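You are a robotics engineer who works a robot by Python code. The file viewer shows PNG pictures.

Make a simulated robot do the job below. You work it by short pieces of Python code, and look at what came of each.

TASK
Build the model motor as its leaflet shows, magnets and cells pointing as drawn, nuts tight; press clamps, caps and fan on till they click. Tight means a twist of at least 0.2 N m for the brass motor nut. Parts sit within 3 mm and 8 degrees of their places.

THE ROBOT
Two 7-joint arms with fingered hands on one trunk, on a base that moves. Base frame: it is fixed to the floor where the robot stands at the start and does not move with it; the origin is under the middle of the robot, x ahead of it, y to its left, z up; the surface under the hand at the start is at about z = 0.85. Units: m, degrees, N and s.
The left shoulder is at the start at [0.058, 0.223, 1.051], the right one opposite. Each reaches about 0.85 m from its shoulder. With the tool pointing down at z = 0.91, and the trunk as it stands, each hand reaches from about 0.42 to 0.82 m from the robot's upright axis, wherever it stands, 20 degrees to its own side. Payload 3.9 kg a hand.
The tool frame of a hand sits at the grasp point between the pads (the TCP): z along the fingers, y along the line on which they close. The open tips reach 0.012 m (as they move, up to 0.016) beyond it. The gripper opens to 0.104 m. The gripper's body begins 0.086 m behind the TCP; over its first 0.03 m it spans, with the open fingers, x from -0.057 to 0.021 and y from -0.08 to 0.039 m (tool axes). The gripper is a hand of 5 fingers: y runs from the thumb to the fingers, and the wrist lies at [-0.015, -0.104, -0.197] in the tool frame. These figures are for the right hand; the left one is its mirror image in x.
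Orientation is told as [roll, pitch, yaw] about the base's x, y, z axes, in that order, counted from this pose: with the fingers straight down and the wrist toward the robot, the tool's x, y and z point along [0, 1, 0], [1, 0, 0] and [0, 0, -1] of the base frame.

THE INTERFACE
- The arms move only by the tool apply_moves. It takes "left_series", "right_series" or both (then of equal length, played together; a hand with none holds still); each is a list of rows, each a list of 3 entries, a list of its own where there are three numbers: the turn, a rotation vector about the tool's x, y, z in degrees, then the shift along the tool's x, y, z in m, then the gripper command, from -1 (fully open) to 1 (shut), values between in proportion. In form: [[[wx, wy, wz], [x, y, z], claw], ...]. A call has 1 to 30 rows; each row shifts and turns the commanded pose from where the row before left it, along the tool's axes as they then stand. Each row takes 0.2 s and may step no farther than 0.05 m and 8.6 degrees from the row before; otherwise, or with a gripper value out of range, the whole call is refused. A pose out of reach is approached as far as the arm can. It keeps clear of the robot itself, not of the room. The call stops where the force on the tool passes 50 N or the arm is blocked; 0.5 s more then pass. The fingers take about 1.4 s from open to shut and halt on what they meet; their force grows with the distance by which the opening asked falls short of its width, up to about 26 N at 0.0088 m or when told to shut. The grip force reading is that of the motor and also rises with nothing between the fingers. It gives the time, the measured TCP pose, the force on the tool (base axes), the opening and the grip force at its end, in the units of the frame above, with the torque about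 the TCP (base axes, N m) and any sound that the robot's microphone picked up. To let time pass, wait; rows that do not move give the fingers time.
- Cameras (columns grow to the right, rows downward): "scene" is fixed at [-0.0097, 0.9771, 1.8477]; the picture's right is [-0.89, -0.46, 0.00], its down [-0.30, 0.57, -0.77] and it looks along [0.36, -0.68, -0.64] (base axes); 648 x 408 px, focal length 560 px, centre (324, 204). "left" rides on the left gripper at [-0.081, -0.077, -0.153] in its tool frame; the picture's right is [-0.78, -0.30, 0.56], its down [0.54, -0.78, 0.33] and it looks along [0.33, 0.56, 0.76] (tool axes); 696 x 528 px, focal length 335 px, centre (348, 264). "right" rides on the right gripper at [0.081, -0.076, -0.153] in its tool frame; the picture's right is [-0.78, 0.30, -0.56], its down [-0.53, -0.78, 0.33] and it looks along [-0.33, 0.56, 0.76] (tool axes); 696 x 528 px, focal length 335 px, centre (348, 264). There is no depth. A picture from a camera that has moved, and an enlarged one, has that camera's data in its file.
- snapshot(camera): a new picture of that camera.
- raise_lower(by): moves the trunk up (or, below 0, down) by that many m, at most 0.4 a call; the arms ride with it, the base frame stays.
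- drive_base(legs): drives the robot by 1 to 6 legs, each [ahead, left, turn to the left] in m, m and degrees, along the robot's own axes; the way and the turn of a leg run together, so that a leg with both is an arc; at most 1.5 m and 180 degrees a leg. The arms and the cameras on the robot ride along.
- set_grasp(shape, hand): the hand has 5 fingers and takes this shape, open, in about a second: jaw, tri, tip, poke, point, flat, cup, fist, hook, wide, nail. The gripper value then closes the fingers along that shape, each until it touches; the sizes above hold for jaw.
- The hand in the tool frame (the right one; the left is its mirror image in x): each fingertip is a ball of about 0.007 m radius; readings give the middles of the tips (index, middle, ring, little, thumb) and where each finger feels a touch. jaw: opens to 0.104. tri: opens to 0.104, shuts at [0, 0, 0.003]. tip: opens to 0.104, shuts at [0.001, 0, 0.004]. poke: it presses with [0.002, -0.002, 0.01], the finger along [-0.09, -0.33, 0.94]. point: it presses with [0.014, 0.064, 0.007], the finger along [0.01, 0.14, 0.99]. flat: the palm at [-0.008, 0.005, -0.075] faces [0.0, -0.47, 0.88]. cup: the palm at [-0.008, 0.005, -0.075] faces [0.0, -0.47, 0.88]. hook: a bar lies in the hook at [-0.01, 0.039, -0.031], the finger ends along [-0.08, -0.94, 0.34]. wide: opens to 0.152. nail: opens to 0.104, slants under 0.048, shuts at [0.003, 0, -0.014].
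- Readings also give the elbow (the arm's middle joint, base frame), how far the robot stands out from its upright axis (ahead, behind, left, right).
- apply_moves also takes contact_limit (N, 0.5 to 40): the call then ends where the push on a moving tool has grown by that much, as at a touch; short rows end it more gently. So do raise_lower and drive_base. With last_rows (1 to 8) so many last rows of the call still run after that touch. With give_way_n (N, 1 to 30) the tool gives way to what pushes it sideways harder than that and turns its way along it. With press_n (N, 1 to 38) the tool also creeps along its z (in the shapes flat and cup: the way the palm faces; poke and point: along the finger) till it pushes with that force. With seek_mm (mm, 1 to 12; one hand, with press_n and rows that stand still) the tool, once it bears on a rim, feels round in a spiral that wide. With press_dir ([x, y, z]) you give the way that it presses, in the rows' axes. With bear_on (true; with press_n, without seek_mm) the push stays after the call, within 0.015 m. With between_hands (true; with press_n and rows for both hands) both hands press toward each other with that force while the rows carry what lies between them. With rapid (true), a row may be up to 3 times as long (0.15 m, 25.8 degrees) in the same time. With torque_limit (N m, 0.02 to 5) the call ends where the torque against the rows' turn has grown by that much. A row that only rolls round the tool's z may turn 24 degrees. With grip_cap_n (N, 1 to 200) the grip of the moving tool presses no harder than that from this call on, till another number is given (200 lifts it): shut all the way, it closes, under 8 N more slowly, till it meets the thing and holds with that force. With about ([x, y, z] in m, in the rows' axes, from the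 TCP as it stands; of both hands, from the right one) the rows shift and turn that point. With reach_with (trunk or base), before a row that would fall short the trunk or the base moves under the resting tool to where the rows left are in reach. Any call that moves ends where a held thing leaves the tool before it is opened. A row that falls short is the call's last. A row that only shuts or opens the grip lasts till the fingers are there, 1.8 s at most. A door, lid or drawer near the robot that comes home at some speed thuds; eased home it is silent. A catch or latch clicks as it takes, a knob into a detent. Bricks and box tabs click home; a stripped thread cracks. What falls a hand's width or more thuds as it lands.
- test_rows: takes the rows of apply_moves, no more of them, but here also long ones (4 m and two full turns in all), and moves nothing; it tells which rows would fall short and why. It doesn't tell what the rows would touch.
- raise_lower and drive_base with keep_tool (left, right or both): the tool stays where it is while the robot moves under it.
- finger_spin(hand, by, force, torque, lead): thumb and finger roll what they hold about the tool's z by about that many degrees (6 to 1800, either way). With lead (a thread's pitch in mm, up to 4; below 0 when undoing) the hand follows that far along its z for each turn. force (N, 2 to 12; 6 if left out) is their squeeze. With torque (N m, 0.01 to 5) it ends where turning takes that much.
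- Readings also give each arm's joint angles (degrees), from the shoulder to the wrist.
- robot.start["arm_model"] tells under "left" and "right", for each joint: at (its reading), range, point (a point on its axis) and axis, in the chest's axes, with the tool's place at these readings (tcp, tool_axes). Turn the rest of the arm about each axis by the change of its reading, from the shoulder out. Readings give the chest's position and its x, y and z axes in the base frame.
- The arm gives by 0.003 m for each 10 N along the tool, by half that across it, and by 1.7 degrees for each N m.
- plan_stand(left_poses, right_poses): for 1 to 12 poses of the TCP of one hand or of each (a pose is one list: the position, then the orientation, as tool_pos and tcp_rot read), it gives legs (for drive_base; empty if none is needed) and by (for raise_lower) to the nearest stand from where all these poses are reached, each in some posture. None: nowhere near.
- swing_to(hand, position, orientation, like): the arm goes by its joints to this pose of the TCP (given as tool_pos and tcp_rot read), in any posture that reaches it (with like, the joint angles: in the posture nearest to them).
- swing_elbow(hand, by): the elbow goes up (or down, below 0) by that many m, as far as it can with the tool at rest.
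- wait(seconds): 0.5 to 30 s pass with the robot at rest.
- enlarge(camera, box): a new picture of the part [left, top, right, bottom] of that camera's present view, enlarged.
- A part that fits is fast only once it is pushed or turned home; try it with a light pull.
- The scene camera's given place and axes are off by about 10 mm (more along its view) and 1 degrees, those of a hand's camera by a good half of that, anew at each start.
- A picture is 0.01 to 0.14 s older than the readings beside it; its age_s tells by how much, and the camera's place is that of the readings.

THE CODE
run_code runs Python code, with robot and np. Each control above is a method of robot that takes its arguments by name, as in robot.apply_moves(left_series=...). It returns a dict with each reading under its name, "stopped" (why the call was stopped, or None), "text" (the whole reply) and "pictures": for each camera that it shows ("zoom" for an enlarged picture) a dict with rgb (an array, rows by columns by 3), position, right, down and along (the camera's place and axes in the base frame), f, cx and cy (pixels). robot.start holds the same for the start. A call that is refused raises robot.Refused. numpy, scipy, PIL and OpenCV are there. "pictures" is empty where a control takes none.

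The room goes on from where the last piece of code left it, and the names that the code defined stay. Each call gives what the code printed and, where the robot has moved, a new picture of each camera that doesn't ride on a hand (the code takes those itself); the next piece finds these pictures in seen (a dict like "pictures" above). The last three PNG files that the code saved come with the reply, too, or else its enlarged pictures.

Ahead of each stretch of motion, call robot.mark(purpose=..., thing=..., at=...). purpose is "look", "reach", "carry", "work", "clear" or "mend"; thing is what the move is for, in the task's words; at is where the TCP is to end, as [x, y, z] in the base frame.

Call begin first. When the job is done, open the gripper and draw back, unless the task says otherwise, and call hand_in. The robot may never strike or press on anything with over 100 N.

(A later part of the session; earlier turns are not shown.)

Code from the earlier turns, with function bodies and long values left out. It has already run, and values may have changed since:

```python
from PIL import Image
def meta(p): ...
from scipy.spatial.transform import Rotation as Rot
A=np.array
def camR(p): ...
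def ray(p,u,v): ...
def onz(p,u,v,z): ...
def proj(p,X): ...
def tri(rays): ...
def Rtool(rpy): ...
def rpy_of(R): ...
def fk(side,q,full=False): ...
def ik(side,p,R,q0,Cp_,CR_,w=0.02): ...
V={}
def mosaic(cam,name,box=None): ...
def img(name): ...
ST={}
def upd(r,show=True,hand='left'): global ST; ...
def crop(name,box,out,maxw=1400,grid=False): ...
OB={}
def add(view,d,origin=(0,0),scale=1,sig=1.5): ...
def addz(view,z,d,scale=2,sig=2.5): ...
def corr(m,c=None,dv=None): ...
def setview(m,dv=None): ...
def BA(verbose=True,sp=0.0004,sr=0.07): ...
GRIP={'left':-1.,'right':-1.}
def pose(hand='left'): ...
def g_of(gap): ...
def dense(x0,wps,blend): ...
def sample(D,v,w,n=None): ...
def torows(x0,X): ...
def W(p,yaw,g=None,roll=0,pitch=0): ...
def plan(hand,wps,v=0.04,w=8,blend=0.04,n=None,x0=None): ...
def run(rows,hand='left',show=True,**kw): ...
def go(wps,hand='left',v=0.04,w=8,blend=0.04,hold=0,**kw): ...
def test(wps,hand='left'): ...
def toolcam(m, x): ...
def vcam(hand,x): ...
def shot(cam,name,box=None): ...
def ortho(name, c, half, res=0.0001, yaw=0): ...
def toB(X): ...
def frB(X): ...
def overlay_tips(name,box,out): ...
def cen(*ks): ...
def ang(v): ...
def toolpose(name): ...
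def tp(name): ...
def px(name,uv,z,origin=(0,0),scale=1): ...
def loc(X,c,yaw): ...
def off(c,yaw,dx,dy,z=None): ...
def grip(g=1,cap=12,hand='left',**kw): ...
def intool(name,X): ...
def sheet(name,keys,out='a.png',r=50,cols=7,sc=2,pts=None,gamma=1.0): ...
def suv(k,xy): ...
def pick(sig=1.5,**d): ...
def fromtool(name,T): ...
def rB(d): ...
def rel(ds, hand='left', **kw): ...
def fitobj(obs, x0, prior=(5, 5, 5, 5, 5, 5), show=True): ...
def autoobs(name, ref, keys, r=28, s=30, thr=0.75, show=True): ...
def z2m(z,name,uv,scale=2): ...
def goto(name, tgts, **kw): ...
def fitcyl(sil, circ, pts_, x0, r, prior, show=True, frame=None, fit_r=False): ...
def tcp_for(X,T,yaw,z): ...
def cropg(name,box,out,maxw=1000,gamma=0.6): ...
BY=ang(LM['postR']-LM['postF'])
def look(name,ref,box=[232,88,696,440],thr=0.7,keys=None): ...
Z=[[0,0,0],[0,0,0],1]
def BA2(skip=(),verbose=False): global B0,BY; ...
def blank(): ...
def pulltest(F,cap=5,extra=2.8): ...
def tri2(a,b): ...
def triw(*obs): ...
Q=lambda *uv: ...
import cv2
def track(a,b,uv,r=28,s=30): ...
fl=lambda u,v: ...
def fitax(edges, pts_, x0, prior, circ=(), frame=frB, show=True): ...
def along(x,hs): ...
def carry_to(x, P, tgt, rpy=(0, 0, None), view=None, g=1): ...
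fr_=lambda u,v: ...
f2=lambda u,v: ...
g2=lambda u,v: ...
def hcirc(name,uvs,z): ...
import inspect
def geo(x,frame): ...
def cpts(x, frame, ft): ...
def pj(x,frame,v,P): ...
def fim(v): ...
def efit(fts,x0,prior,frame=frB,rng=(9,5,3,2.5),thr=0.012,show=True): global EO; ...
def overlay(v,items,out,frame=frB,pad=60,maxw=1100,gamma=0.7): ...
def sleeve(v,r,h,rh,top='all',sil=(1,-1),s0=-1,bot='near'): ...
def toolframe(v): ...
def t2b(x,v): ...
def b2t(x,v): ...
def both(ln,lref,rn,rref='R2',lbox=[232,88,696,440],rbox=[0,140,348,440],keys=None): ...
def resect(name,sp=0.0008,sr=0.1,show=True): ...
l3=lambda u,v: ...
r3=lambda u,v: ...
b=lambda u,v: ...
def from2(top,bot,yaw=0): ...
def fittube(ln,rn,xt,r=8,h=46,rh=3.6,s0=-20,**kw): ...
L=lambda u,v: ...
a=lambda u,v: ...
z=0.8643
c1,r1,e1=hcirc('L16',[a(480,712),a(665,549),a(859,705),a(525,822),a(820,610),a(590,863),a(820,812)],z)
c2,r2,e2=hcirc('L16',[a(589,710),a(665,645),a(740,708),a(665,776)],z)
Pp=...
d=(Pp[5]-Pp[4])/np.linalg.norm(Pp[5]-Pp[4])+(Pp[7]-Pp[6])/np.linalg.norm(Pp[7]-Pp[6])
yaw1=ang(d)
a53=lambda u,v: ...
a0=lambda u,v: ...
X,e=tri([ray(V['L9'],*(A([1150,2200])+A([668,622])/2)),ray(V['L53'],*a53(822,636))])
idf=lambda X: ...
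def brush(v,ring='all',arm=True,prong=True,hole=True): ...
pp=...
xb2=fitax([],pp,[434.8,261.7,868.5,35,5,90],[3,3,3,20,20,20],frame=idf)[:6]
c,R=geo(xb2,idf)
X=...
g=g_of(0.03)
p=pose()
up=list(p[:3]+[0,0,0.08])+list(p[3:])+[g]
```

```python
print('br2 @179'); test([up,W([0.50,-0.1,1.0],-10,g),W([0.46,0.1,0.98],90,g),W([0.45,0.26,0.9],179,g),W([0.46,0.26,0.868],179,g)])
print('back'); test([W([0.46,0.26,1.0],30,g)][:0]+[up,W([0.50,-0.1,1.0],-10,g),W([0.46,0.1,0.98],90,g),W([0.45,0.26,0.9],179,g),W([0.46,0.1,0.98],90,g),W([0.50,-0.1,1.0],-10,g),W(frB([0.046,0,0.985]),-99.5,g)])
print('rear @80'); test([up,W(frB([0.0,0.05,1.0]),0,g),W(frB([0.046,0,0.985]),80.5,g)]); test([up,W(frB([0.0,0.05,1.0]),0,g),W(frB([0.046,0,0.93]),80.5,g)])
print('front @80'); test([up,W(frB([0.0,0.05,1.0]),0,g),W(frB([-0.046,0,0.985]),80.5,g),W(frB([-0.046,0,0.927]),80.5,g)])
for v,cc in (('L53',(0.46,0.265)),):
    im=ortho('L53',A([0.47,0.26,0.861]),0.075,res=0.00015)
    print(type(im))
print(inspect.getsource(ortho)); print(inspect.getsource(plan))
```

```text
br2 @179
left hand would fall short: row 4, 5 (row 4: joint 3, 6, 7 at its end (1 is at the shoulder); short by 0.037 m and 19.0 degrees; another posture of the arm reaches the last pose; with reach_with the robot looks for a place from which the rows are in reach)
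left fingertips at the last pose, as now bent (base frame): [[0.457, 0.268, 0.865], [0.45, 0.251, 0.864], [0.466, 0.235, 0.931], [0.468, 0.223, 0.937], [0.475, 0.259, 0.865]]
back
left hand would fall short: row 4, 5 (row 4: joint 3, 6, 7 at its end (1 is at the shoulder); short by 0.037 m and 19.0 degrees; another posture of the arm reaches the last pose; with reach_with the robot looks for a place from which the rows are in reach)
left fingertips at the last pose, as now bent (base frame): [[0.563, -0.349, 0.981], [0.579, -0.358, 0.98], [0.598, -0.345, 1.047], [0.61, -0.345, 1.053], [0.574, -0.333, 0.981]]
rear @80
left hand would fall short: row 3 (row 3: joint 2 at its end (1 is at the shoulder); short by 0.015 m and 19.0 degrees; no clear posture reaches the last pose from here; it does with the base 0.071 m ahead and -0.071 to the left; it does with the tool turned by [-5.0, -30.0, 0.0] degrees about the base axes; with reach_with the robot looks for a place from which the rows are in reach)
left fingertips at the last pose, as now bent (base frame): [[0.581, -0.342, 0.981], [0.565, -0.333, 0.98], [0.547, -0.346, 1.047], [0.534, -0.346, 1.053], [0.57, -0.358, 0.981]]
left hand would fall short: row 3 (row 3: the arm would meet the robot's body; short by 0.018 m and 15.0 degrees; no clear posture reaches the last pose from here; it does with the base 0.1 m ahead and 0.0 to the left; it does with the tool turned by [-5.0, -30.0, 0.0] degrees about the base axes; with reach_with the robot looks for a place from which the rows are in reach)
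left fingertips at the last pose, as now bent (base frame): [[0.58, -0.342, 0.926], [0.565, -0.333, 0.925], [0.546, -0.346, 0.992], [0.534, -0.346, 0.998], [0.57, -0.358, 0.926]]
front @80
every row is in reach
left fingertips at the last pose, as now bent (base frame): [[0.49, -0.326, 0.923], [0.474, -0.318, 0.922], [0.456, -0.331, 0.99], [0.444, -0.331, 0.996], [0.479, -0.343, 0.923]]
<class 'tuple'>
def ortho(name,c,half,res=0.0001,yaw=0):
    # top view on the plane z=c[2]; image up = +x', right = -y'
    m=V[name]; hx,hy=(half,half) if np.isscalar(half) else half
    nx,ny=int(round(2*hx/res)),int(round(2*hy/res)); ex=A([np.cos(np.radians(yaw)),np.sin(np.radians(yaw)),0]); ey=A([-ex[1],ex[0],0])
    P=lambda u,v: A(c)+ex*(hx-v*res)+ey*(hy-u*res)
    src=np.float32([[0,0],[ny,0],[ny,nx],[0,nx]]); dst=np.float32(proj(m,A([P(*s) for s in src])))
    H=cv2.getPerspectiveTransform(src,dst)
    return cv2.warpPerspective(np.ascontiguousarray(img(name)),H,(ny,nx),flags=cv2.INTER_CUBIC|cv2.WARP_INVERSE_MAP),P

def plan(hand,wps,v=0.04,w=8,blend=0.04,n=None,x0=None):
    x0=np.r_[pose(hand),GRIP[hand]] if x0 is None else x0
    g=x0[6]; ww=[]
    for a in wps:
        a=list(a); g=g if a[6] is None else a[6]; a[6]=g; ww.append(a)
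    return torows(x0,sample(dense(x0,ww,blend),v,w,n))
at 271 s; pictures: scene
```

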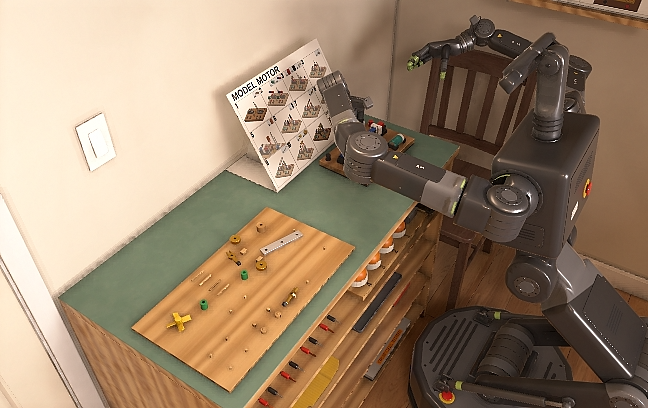

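```python
def omap(v,c,half,out,res=0.00012):
    im,P=ortho(v,A(c),half,res=res); im=(255*(im/255.)**0.8).astype(np.uint8).copy()
    for gx in np.arange(np.ceil((c[0]-half)*100),(c[0]+half)*100):
        y=int((c[0]+half-gx/100)/res); cv2.line(im,(0,y),(im.shape[1],y),(0,255,255),1); cv2.putText(im,'%d'%(gx*10),(2,y-2),0,0.45,(0,0,160),1)
    for gy in np.arange(np.ceil((c[1]-half)*100),(c[1]+half)*100):
        x=int((c[1]+half-gy/100)/res); cv2.line(im,(x,0),(x,im.shape[0]),(0,255,255),1); cv2.putText(im,'%d'%(gy*10),(x+2,12),0,0.45,(0,0,160),1)
    Image.fromarray(im).save(out)
omap('L44',(0.615,0.215,0.866),0.06,'a.png'); omap('L12',(0.6,0.215,0.866),0.06,'b.png'); omap('L53',(0.465,0.265,0.866),0.07,'c.png',res=0.00014)
```

```text
at 271 s; pictures: a.png, b.png, c.png
```

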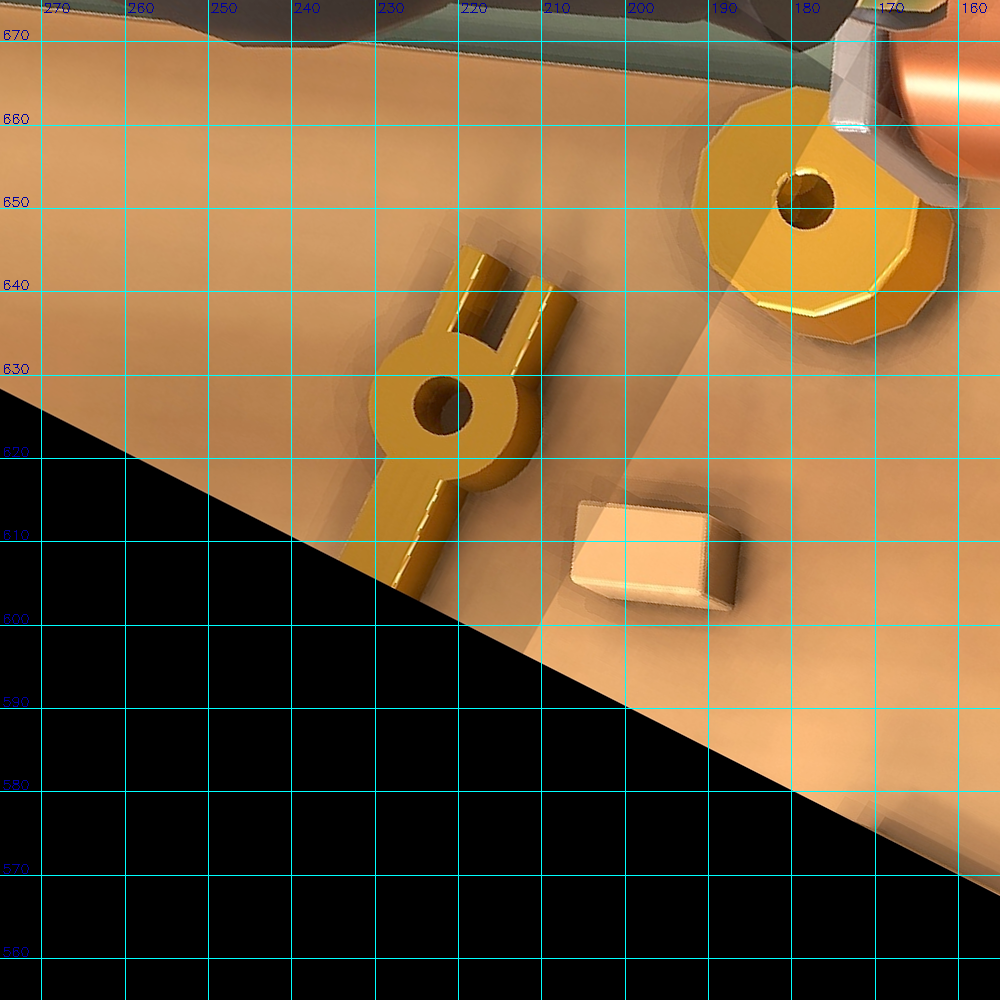

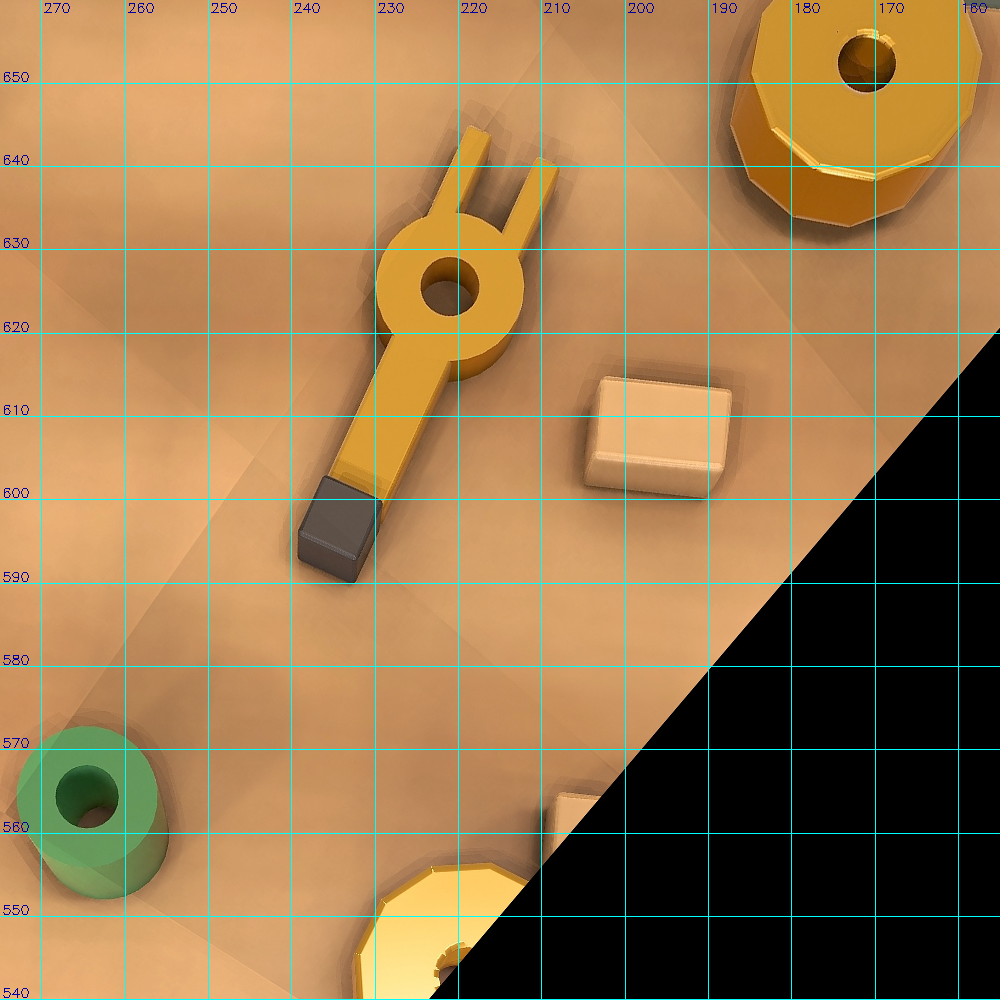

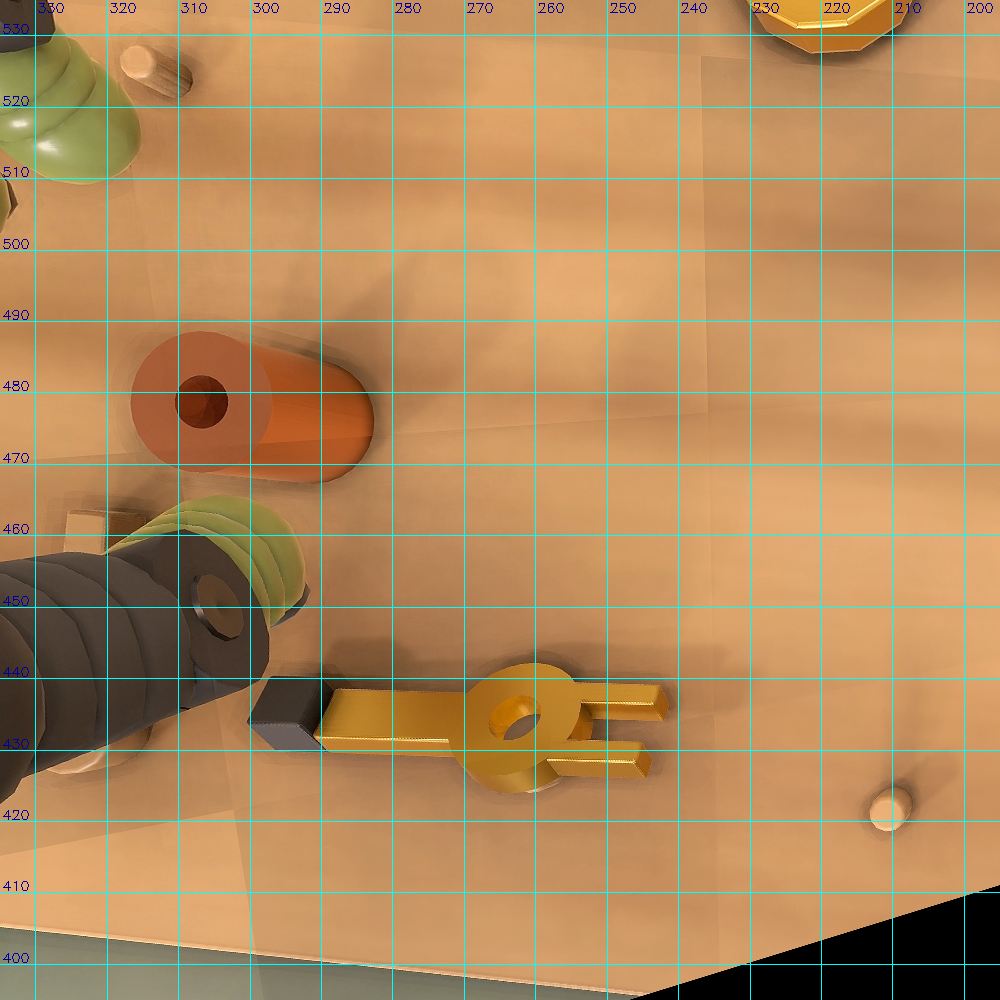

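```python
robot.mark(purpose="clear",thing="black tube",at=[0.568,-0.344,0.99])
g=g_of(0.023)
r=rel([(0,0,0,0,0,0,g)])
p=pose(); g2_=g_of(0.026); cb=A([0.6265,0.221,0.8643]); yb=154.7
h=off(cb,yb,-0.0065,-0.002,0.892)
wps=[list(p[:3]+[0,0,0.075])+[1,0,-95,g],W([0.575,-0.2,1.0],-70,g2_),W([h[0]-0.005,h[1]-0.05,0.94],58,g2_),W(h,yb-90,g2_)]
test(wps)
robot.mark(purpose="reach",thing="brush",at=[0.6265,0.221,0.870])
r=go(wps,v=0.04,w=8,blend=0.012,hold=1); LE=pose()[:3]-h; print(LE)
shot('left','L72',[232,88,696,528])
crop('L72',(1400,1200,3200,3000),'a.png',1300)
ps=robot.snapshot(camera='scene')['pictures']['scene']; u,v=proj(ps,pose()[:3]+[0,0,0.03])[0]
S4=robot.enlarge(camera='scene',box=[int(u-40),int(v-30),int(u+40),int(v+30)])['pictures']['zoom']; Image.fromarray(S4['rgb']).resize((S4['rgb'].shape[1]*2,S4['rgb'].shape[0]*2),Image.LANCZOS).save('b.png'); print(S4['rgb'].shape,ST['left_fingertips'])
```

```text
t=272.1 stop=None pos=[0.5673, -0.3447, 0.9107] rot=[1.7, 0.4, -95.0] F=[-0.4, 0.1, 0.7] T=[-0.01, 0.02, 0.0] gap=0.0234 grip=0.0 q=[105.4, 8.5, -89.8, 54.2, 118.8, -66.6, -47.1]
   > left joints allow a turn about the tool's z of: [20.0, -140.0]
every row is in reach
left fingertips at the last pose, as now bent (base frame): [[0.651, 0.233, 0.888], [0.635, 0.24, 0.888], [0.61, 0.224, 0.949], [0.599, 0.227, 0.955], [0.627, 0.203, 0.889]]
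t=278.2 stop=None pos=[0.6346, 0.2192, 0.8909] rot=[0.3, 0.3, 64.4] F=[-0.4, 0.0, -0.3] T=[0.01, -0.01, 0.03] gap=0.0265 grip=0.2 q=[122.9, 52.5, -121.9, 71.5, 70.3, -81.2, 90.6]
   > left joints allow a turn about the tool's z of: [120.0, -50.0]
[ 0.0014 -0.0008 -0.0011]
a.png origin [1400, 1200] scale 0.7222
(408, 648, 3) [[-0.0093, 0.0199, 0.0039], [0.0092, 0.0196, 0.0041], [0.0244, -0.0063, -0.0556], [0.0364, -0.0079, -0.0618], [0.0013, -0.0214, 0.0034]]
at 278 s; pictures: scene, a.png, b.png
```

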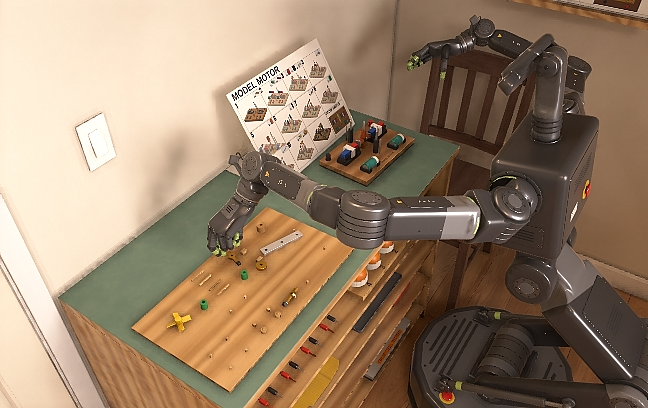

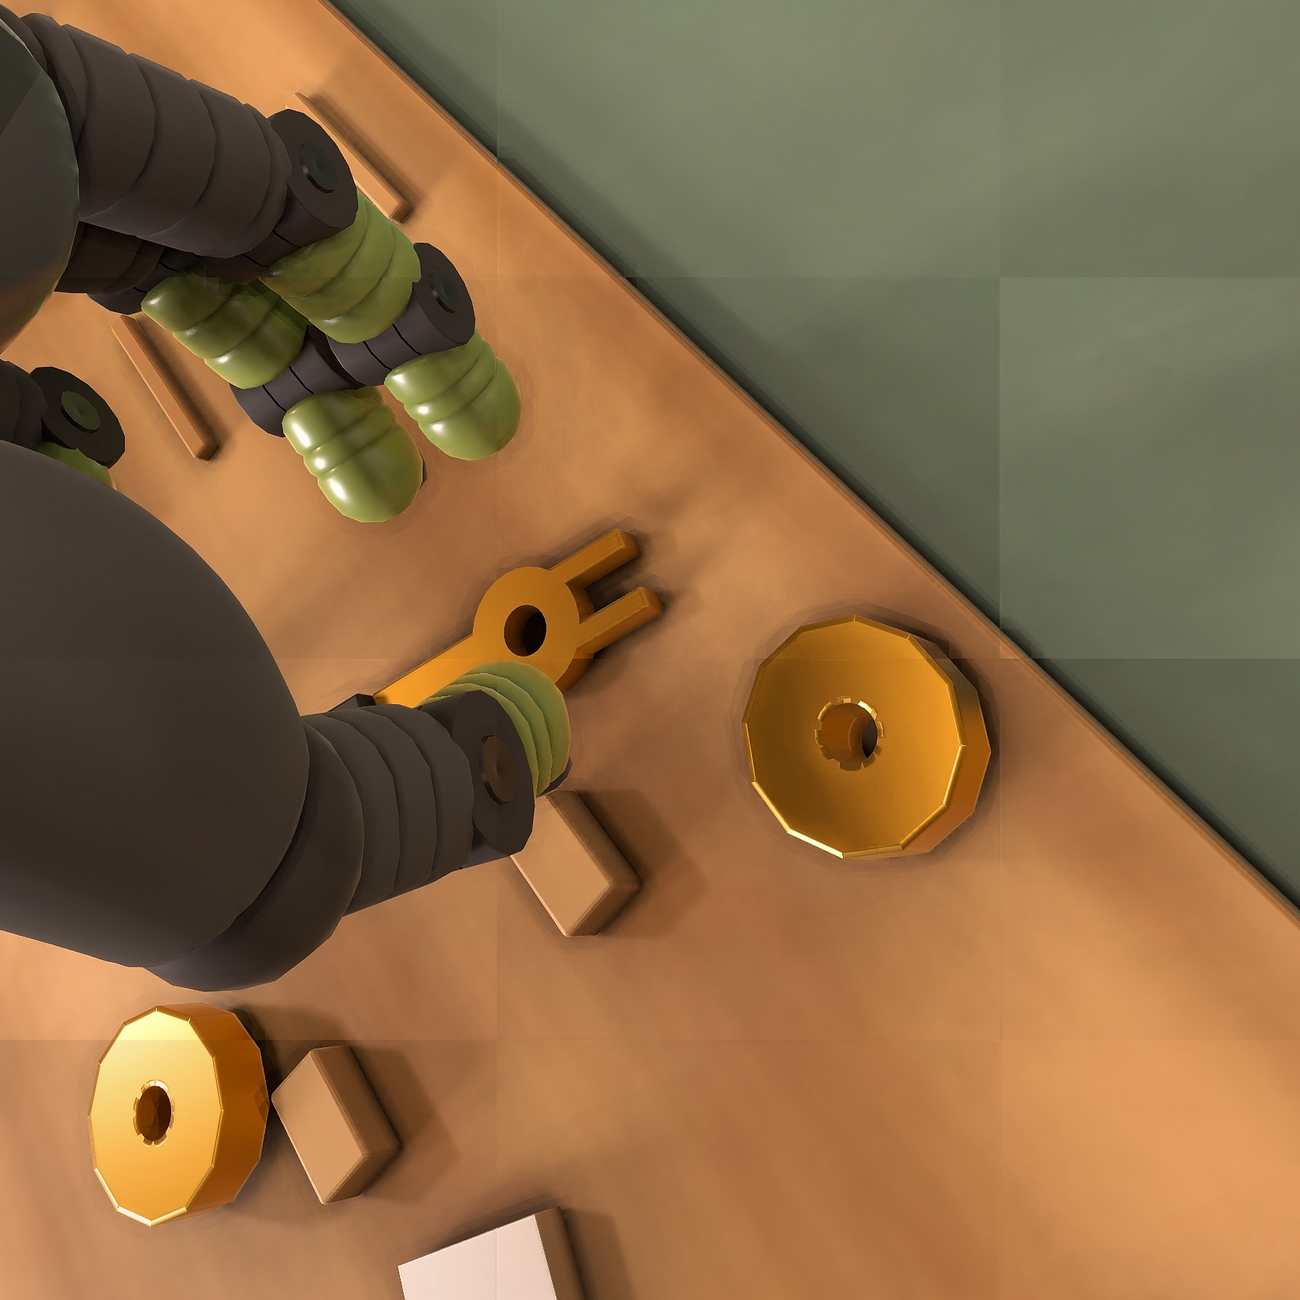

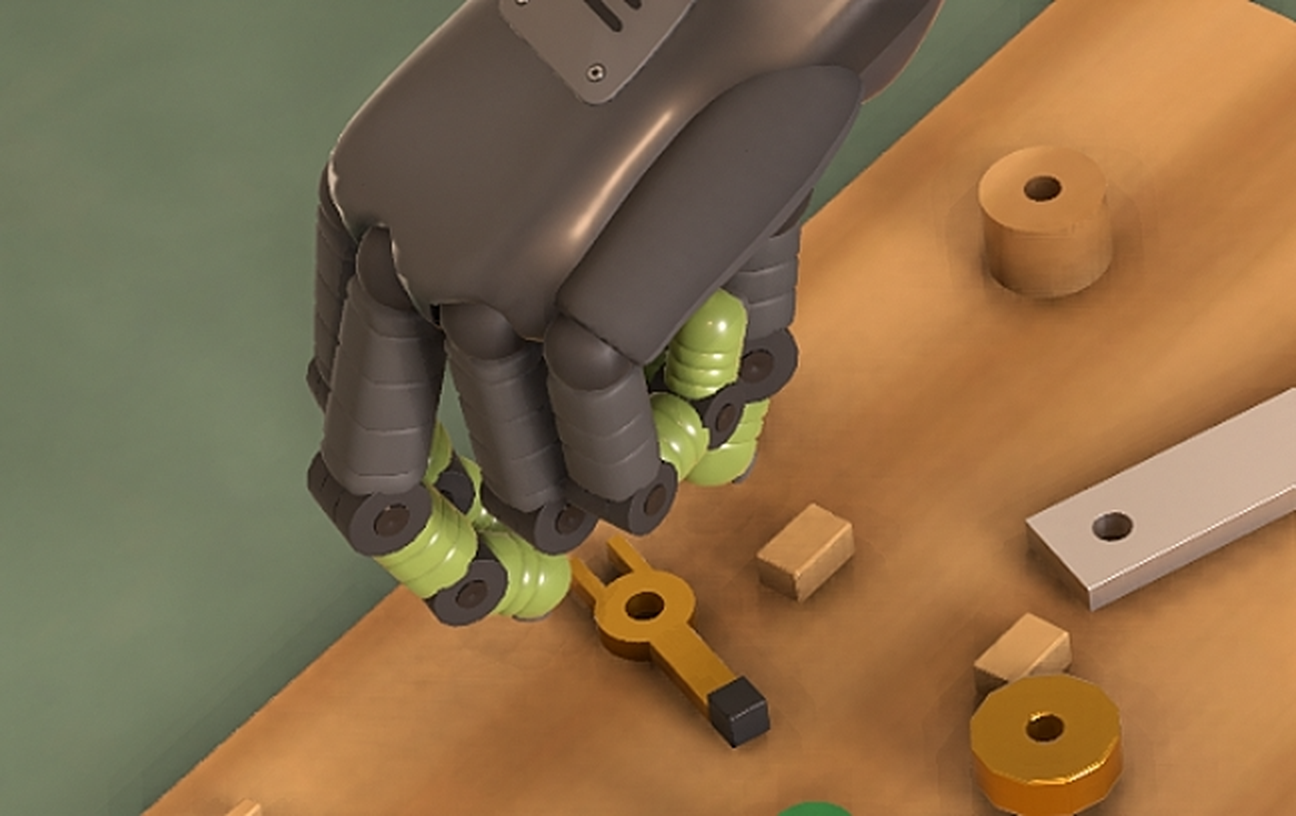

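```python
add('L72',{'br1':(525,630),'nut1':(850,733),'nut2':(153,1113)},(1400,1200),0.7222,sig=2); resect('L72'); print(np.round(tp('L72'),4))
fb=brush('L72',ring=(60,250),arm=False)+[('l','L72',(11,-3.9,0),(27,-3.9,0))]
xb=efit(fb,[626.5,221,864.3,0,0,154.7],(2,2,0.2,0.1,0.1,3),frame=idf)
print('block',px('L72',(568,936),0.867,(1400,1200),0.7222),px('L72',(607,887),0.867,(1400,1200),0.7222))
p=pose(); Rt=Rtool(p[3:]); tips=A(ST['left_fingertips'])
d=np.mean([A(uv)/2-proj(S4,p[:3]+Rt@tips[i])[0] for i,uv in ((3,(712,322)),(1,(537,588)))],0); print(d,[A(uv)/2-proj(S4,p[:3]+Rt@tips[i])[0] for i,uv in ((3,(712,322)),(1,(537,588)))])
for n,uv,xs_ in (('lPIP',(657,500),(0.044,0.048,0.052)),('lDIP',(727,415),(0.042,0.045,0.048)),('rPIP',(570,520),(0.033,0.036)),('mPIP',(392,522),(0.015,0.018))):
    o_,dd=ray(S4,*(A(uv)/2-d)); ot=(o_-p[:3])@Rt; dt=dd@Rt
    print(n,[np.round((ot+dt*(x_-ot[0])/dt[0])*1e3,1).tolist() for x_ in xs_])
```

```text
L72 dv [-0.93  1.85  0.28] [0.05 0.01 0.04] {'br1': 0.7, 'nut1': 1.6, 'nut2': 1.1}
[ 0.6323  0.2202  0.8902  0.2244  0.376  64.4354]
efit [626.53 220.71 864.28   0.     0.   155.55] sd [0.08 0.13 0.2  0.1  0.1  0.15] [(44, 0.5), (16, 0.1), (11, 0.5), (9, 1.6), (10, 0.5), (12, 0.1), (11, 0.4)]
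block [0.6036 0.1882 0.867 ] [0.6117 0.1878 0.867 ]
[-31.9657 -26.0719] [array([-32.0864, -29.5001]), array([-31.845 , -22.6437])]
lPIP [[44.0, 10.2, -37.8], [48.0, 12.0, -42.1], [52.0, 13.8, -46.3]]
lDIP [[42.0, -5.8, -47.1], [45.0, -4.4, -50.2], [48.0, -3.0, -53.3]]
rPIP [[33.0, 21.8, -31.3], [36.0, 23.1, -34.4]]
mPIP [[15.0, 46.4, -31.4], [18.0, 47.6, -34.4]]
at 278 s; pictures: none, as the robot has not moved
```

```python
cb=A([0.62653,0.22075,0.8643]); yb=155.2
t1=off(cb,yb,-0.0075,-0.0032,0.8712)+0.5*LE
r=goto('L72',[W([t1[0],t1[1],0.882],yb-90,g_of(0.026)),W(t1,yb-90,g_of(0.026))],v=0.004,blend=0.002,contact_limit=3)
shot('left','L73',[232,176,696,440]); autoobs('L73','L72',['br1','nut1'],r=40,s=45,thr=0.6); resect('L73'); T=tp('L73'); print(np.round(T,4), np.round(Rot.from_euler('z',-yb,degrees=True).apply(T[:3]-cb)*1e3,1))
crop('L73',(1700,1550,2600,2450),'a.png',1100)
```

```text
t=280.0 stop=None pos=[0.6379, 0.2194, 0.8721] rot=[-0.2, -0.5, 65.4] F=[0.6, 0.2, 1.1] T=[0.02, 0.01, 0.02] gap=0.0265 grip=0.1 q=[120.6, 52.1, -121.9, 71.3, 68.9, -79.8, 93.4]
   > left joints allow a turn about the tool's z of: [120.0, -50.0]
ncc {'br1': 0.93, 'nut1': 0.57}
L73 dv [-0.2   0.2   0.21] [0.01 0.01 0.  ] {'br1': 0.2}
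[ 0.6361  0.2201  0.8722 -0.1824 -0.4395 65.3055] [-9.  -3.4  7.9]
a.png origin [1700, 1550] scale 1.2222
at 280 s; pictures: scene, a.png
```

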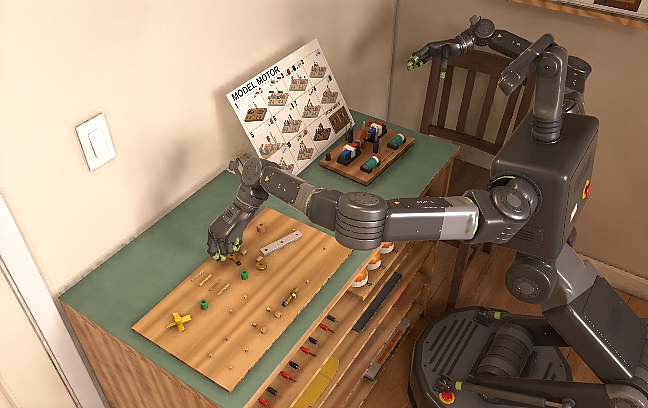

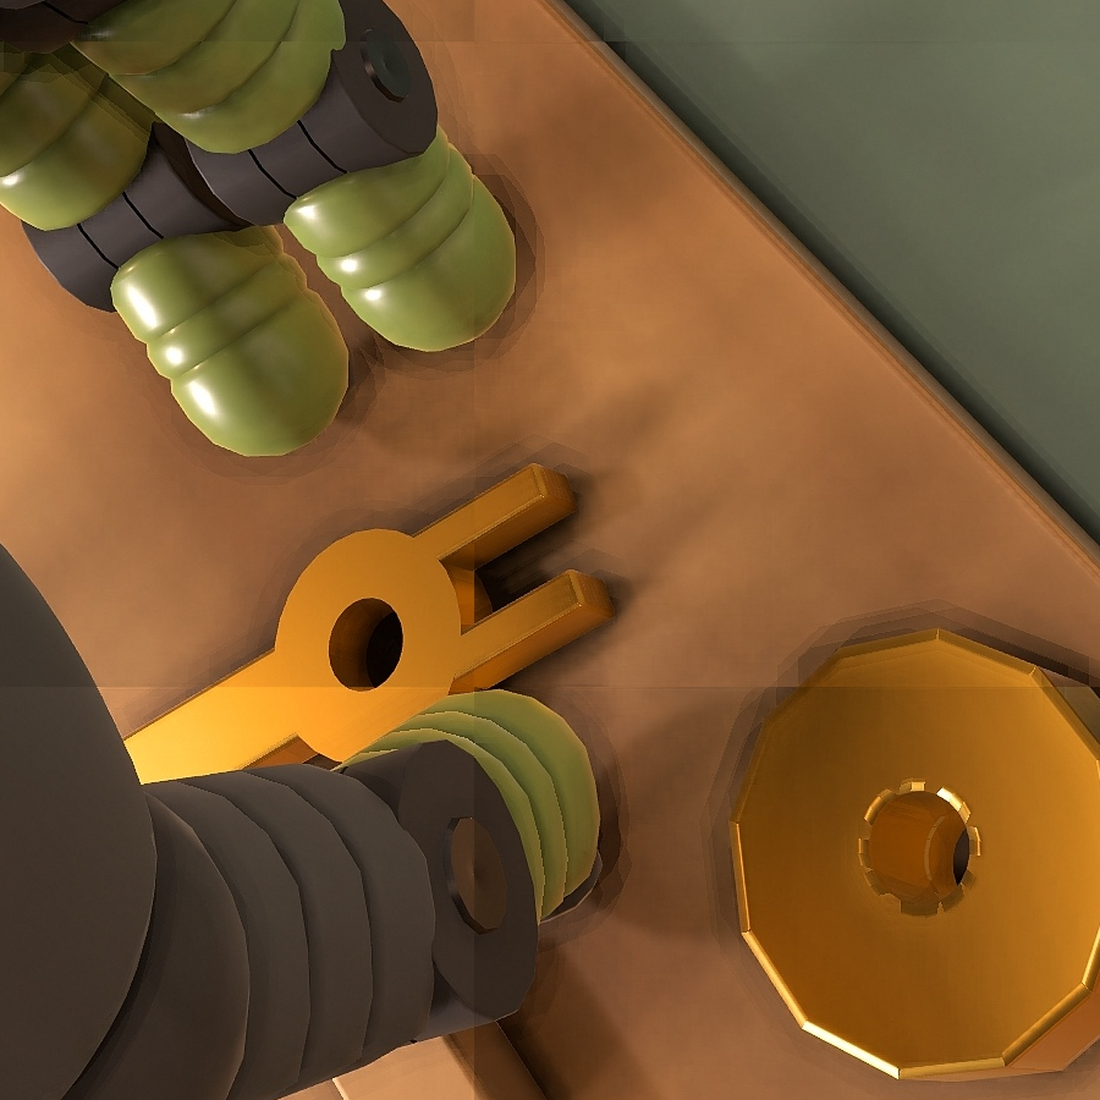

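```python
t2=off(cb,yb,-0.0012,-0.0032,0.8708)
r=goto('L73',[W(off(cb,yb,-0.006,-0.0034,0.8712),yb-90,g_of(0.021),pitch=-0.5),W(t2,yb-90,g_of(0.017),pitch=-0.8)],v=0.002,blend=0.001,contact_limit=4,grip_cap_n=4)
shot('left','L74',[232,176,696,440]); OB[('L73','nut1')]=(1700+918/1.2222,1550+847/1.2222,2); autoobs('L74','L73',['nut1'],r=60,s=45,thr=0.5); resect('L74'); T=tp('L74'); print(np.round(T,4))
fb=brush('L74',ring=(60,250),arm=False)+[('l','L74',(11,-3.9,0),(27,-3.9,0))]
xb=efit(fb,xb,(3,3,0.3,0.3,0.3,6),frame=idf,rng=(20,12,6,3,2.5)); print(np.round(intool('L74',xb[:3]*1e-3)*1e3,1),ST['left_fingertips'])
overlay('L74',[(xb,fb)],'a.png',frame=idf,pad=220,maxw=1000)
```

```text
t=281.8 stop=None pos=[0.6323, 0.2227, 0.8718] rot=[0.3, -0.8, 65.4] F=[0.0, 0.4, 0.2] T=[0.01, 0.01, 0.03] gap=0.0164 grip=0.0 q=[120.9, 52.5, -123.4, 72.2, 68.9, -79.4, 93.9]
   > left joints allow a turn about the tool's z of: [130.0, -50.0]
ncc {'nut1': 0.88}
L74 dv [-0.28 -0.2  -0.02] [-0.01  0.01  0.01] {'nut1': 0.1}
[ 0.6309  0.2241  0.8697  0.3677 -0.8065 65.392 ]
efit [627.55 220.04 864.27   0.01   0.   152.46] sd [0.14 0.22 0.3  0.3  0.3  0.32] [(9, 0.6), (3, 0.3), (6, 1.5), (0, None), (4, 0.9), (8, 0.6), (1, 0.1)]
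[ 1.3 -5.1  5.4] [[-0.0088, 0.0166, 0.0034], [0.0088, 0.0149, 0.0041], [0.025, -0.0073, -0.056], [0.0364, -0.0079, -0.0618], [-0.0003, -0.0141, 0.0022]]
a.png origin [1607, 1692] scale 1.1905
at 282 s; pictures: scene, a.png
```

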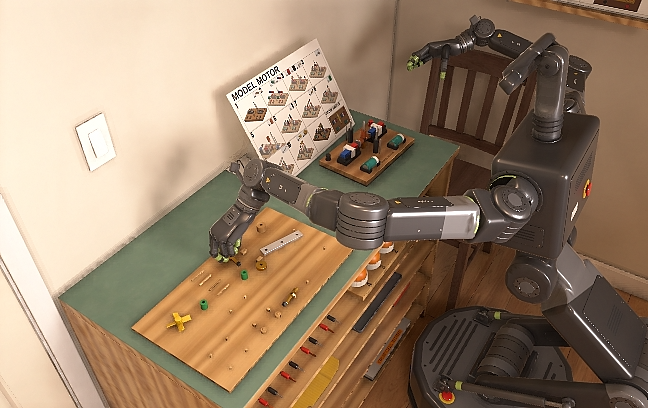

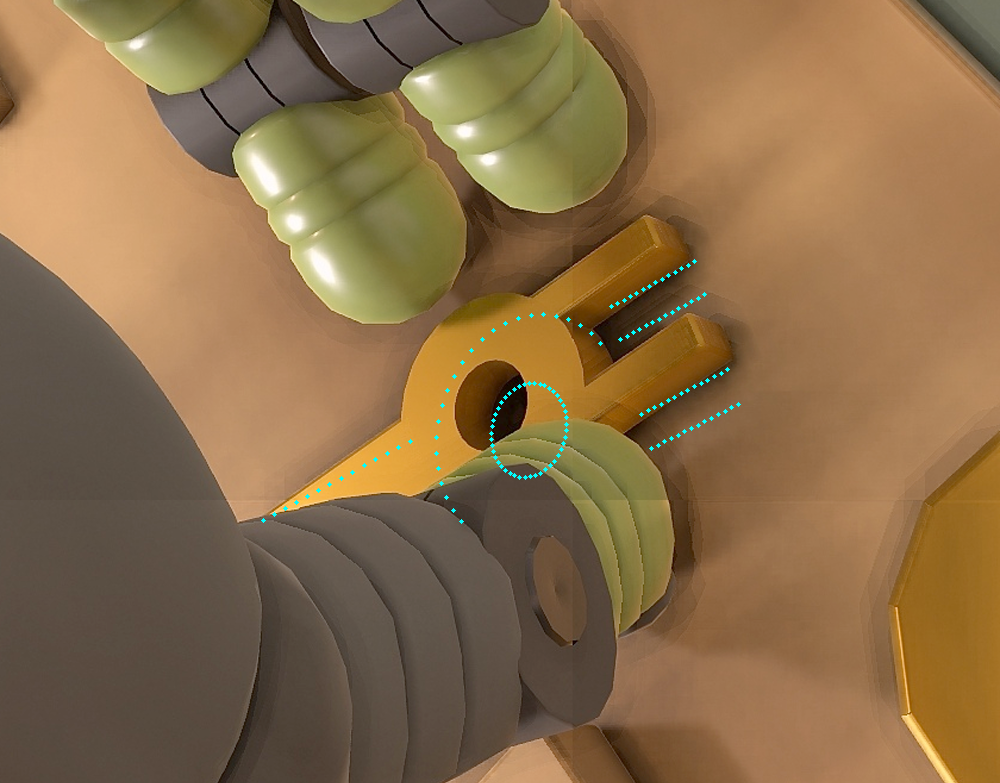

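```python
o_=(1607,1692); s_=1.1905
c=px('L74',(491,406),0.8643,o_,s_); pe=px('L74',(645,216),0.8643,o_,s_)
y0=ang(c-pe)-np.degrees(np.arctan2(6,19)); print(c,y0)
xb=efit(fb,np.r_[c*1e3,0,0,y0],(3,3,0.3,0.3,0.3,6),frame=idf); print(np.round(intool('L74',xb[:3]*1e-3)*1e3,1))
overlay('L74',[(xb,fb)],'a.png',frame=idf,pad=120,maxw=700)
```

```text
[0.6266 0.2243 0.8643] 159.2106398033335
efit [626.55 224.27 864.27   0.02   0.05 159.6 ] sd [0.11 0.21 0.29 0.28 0.29 0.28] [(34, 0.3), (11, 0.3), (12, 0.1), (10, 0.4), (10, 1.5), (11, 0.5), (6, 2.3)]
[ 4.  -1.7  5.5]
a.png origin [1684, 1757] scale 1.12
at 282 s; pictures: a.png
```

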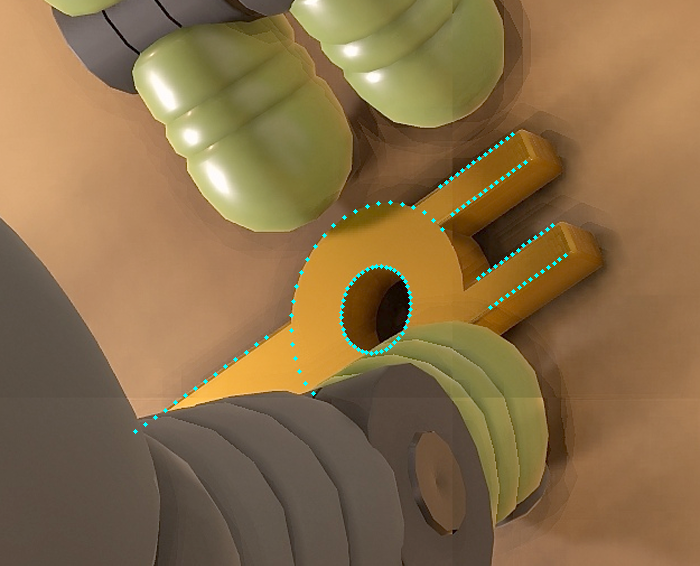

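```python
d=Rot.from_euler('z',65.4-BY,degrees=True).apply([-0.8,2.7,0])
r=rel([(d[0],d[1],-0.5,0,-0.7,3)],v=0.002,w=2)
gg=GRIP['left']
r=run([[[0,0,0],[0,0,0],gg]]*3,press_n=2.5)
r=run([Z]*5,press_n=2.5,grip_cap_n=4.5)
print(ST['left_fingertips'])
shot('left','L75',[232,176,696,440]); autoobs('L75','L73',['nut1'],r=60,s=45,thr=0.5); resect('L75'); print(np.round(tp('L75'),4))
crop('L75',(1700,1600,2450,2350),'a.png',1100)
```

```text
t=282.6 stop=None pos=[0.6294, 0.2233, 0.87] rot=[0.0, -1.3, 68.4] F=[-0.4, 0.1, 0.2] T=[0.04, 0.0, -0.01] gap=0.0183 grip=0.1 q=[120.9, 52.3, -123.4, 72.6, 68.6, -81.2, 96.9]
   > left joints allow a turn about the tool's z of: [130.0, -50.0]
t=283.4 stop=None pos=[0.6296, 0.223, 0.8695] rot=[0.0, -1.2, 68.3] F=[0.2, -0.5, 3.0] T=[-0.07, 0.0, 0.0] gap=0.0186 grip=0.1 q=[120.6, 52.2, -123.3, 72.4, 68.7, -81.1, 96.9]
   > left_touch: [-, -, -, -, [-0.004, -0.0196, 0.0124]]
   > left joints allow a turn about the tool's z of: [130.0, -50.0]
t=285.3 stop=None pos=[0.6288, 0.2233, 0.8722] rot=[0.0, -1.2, 68.3] F=[-0.7, 0.0, 3.8] T=[-0.01, -0.03, -0.01] gap=0.0053 grip=4.1 q=[120.8, 52.2, -123.2, 72.3, 68.7, -81.3, 96.7]
   > left_touch: [[-0.0086, 0.0045, 0.0089], [0.0039, 0.0071, 0.0113], -, -, [0.0011, -0.0089, 0.01]]
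   > left joints allow a turn about the tool's z of: [130.0, -50.0]
[[-0.0084, 0.007, 0.0025], [0.008, 0.0088, 0.0041], [0.025, -0.0053, -0.0616], [0.0363, -0.0058, -0.0676], [-0.0006, -0.0079, 0.0021]]
ncc {'nut1': 0.85}
L75 dv [-0.83  0.88  0.46] [0.04 0.03 0.  ] {'nut1': 0.5}
[ 0.6274  0.2236  0.8716 -0.0289 -1.1325 68.4322]
a.png origin [1700, 1600] scale 1.4667
at 285 s; pictures: scene, a.png
```

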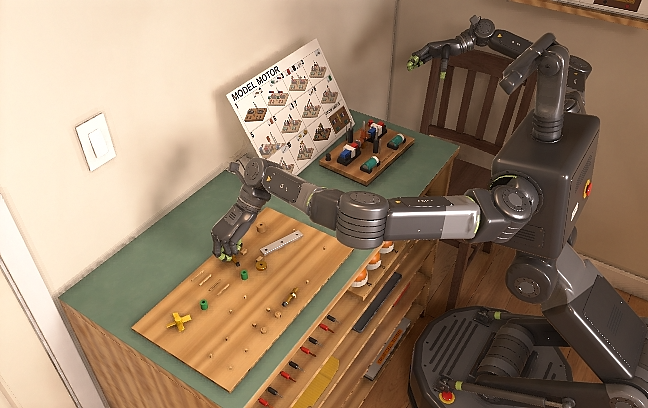

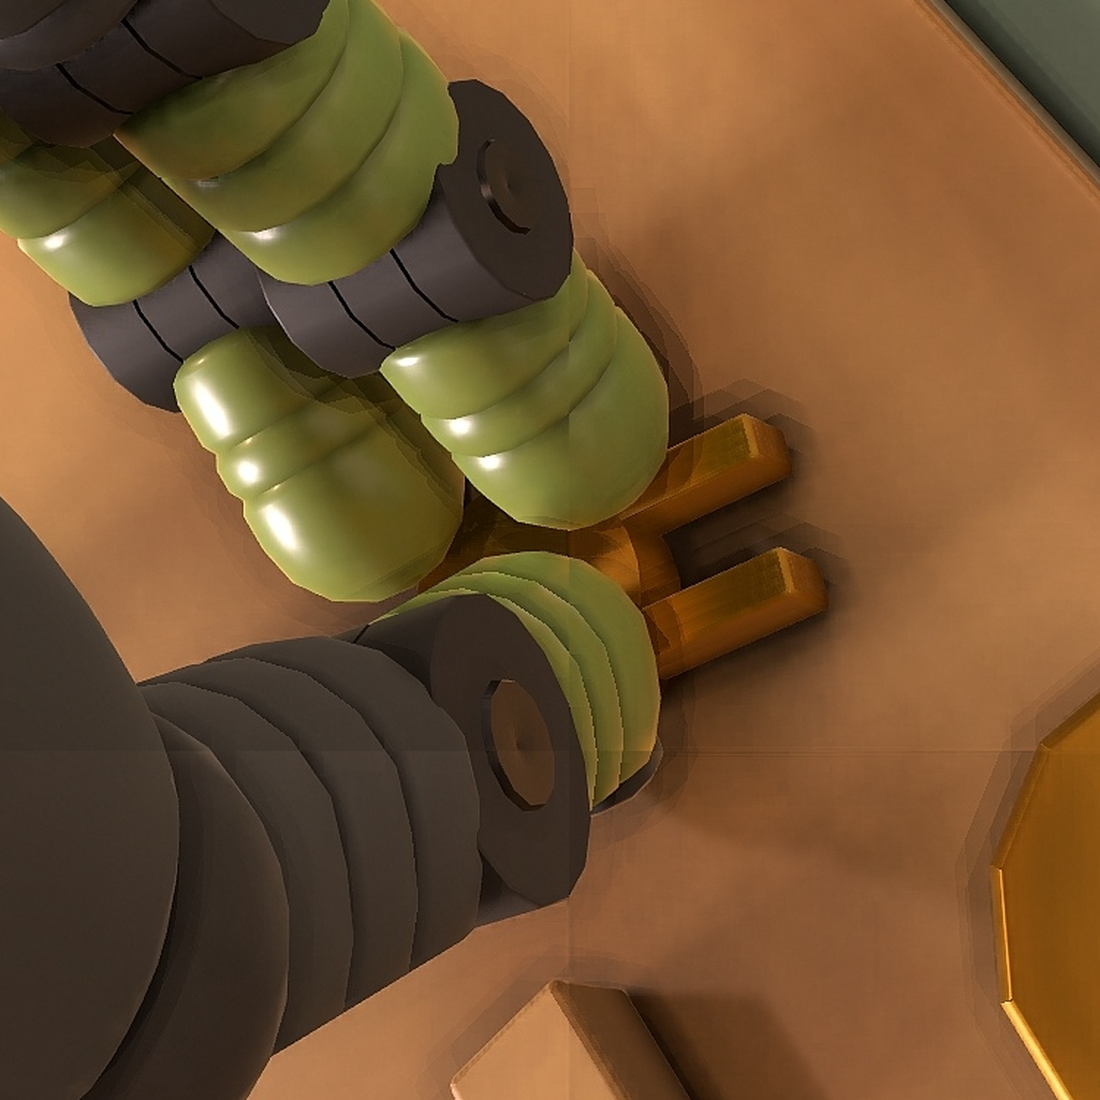

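```python
robot.mark(purpose="mend",thing="brush",at=[0.627,0.224,0.897])
r=rel([(0,0,6,0,0,0,g_of(0.012)),(0,0,25,0,1.2,-23,g_of(0.04))],v=0.008,w=6,blend=0.002)
r=upd(robot.set_grasp(shape='nail',hand='left')); GRIP['left']=-1; print(ST['left_fingertips'])
r=grip(g_of(0.028),cap=5); print(ST['left_fingertips'])
shot('left','L76',[232,88,696,528])
crop('L76',(1400,1200,3200,3000),'a.png',1300)
ps=robot.snapshot(camera='scene')['pictures']['scene']; u,v=proj(ps,pose()[:3]+[0,0,0.03])[0]
S4=robot.enlarge(camera='scene',box=[int(u-44),int(v-34),int(u+36),int(v+26)])['pictures']['zoom']; Image.fromarray(S4['rgb']).resize((S4['rgb'].shape[1]*2,S4['rgb'].shape[0]*2),Image.LANCZOS).save('b.png')
```

```text
t=287.2 stop=None pos=[0.6281, 0.2235, 0.8967] rot=[0.3, -0.4, 45.3] F=[-0.3, 0.8, 0.0] T=[-0.01, 0.04, 0.03] gap=0.0392 grip=0.0 q=[124.5, 59.9, -120.2, 78.7, 67.5, -72.1, 74.6]
   > left joints allow a turn about the tool's z of: [100.0, -70.0]
t=288.1 stop=None pos=[0.6276, 0.2235, 0.8965] rot=[0.3, -0.3, 45.5] F=[-0.6, 0.0, 0.4] T=[0.01, 0.0, 0.02] gap=0.0917 grip=0.0 q=[124.5, 60.0, -120.2, 78.8, 67.4, -72.2, 74.7]
[[-0.0011, 0.0578, 0.0031], [0.009, -0.0054, -0.0422], [0.0249, -0.0071, -0.0546], [0.0366, -0.0081, -0.0627], [0.0, -0.0587, 0.0025]]
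t=290.1 stop=None pos=[0.6276, 0.2236, 0.8964] rot=[0.3, -0.3, 45.5] F=[0.4, 0.2, 0.1] T=[0.03, -0.04, 0.01] gap=0.0282 grip=0.1 q=[124.5, 60.0, -120.2, 78.8, 67.5, -72.2, 74.7]
   > left joints allow a turn about the tool's z of: [100.0, -70.0]
[[-0.0023, 0.021, -0.0138], [0.0092, -0.0045, -0.0479], [0.0249, -0.0071, -0.0546], [0.0366, -0.0081, -0.0627], [-0.0018, -0.0221, -0.0149]]
a.png origin [1400, 1200] scale 0.7222
at 290 s; pictures: scene, a.png, b.png
```

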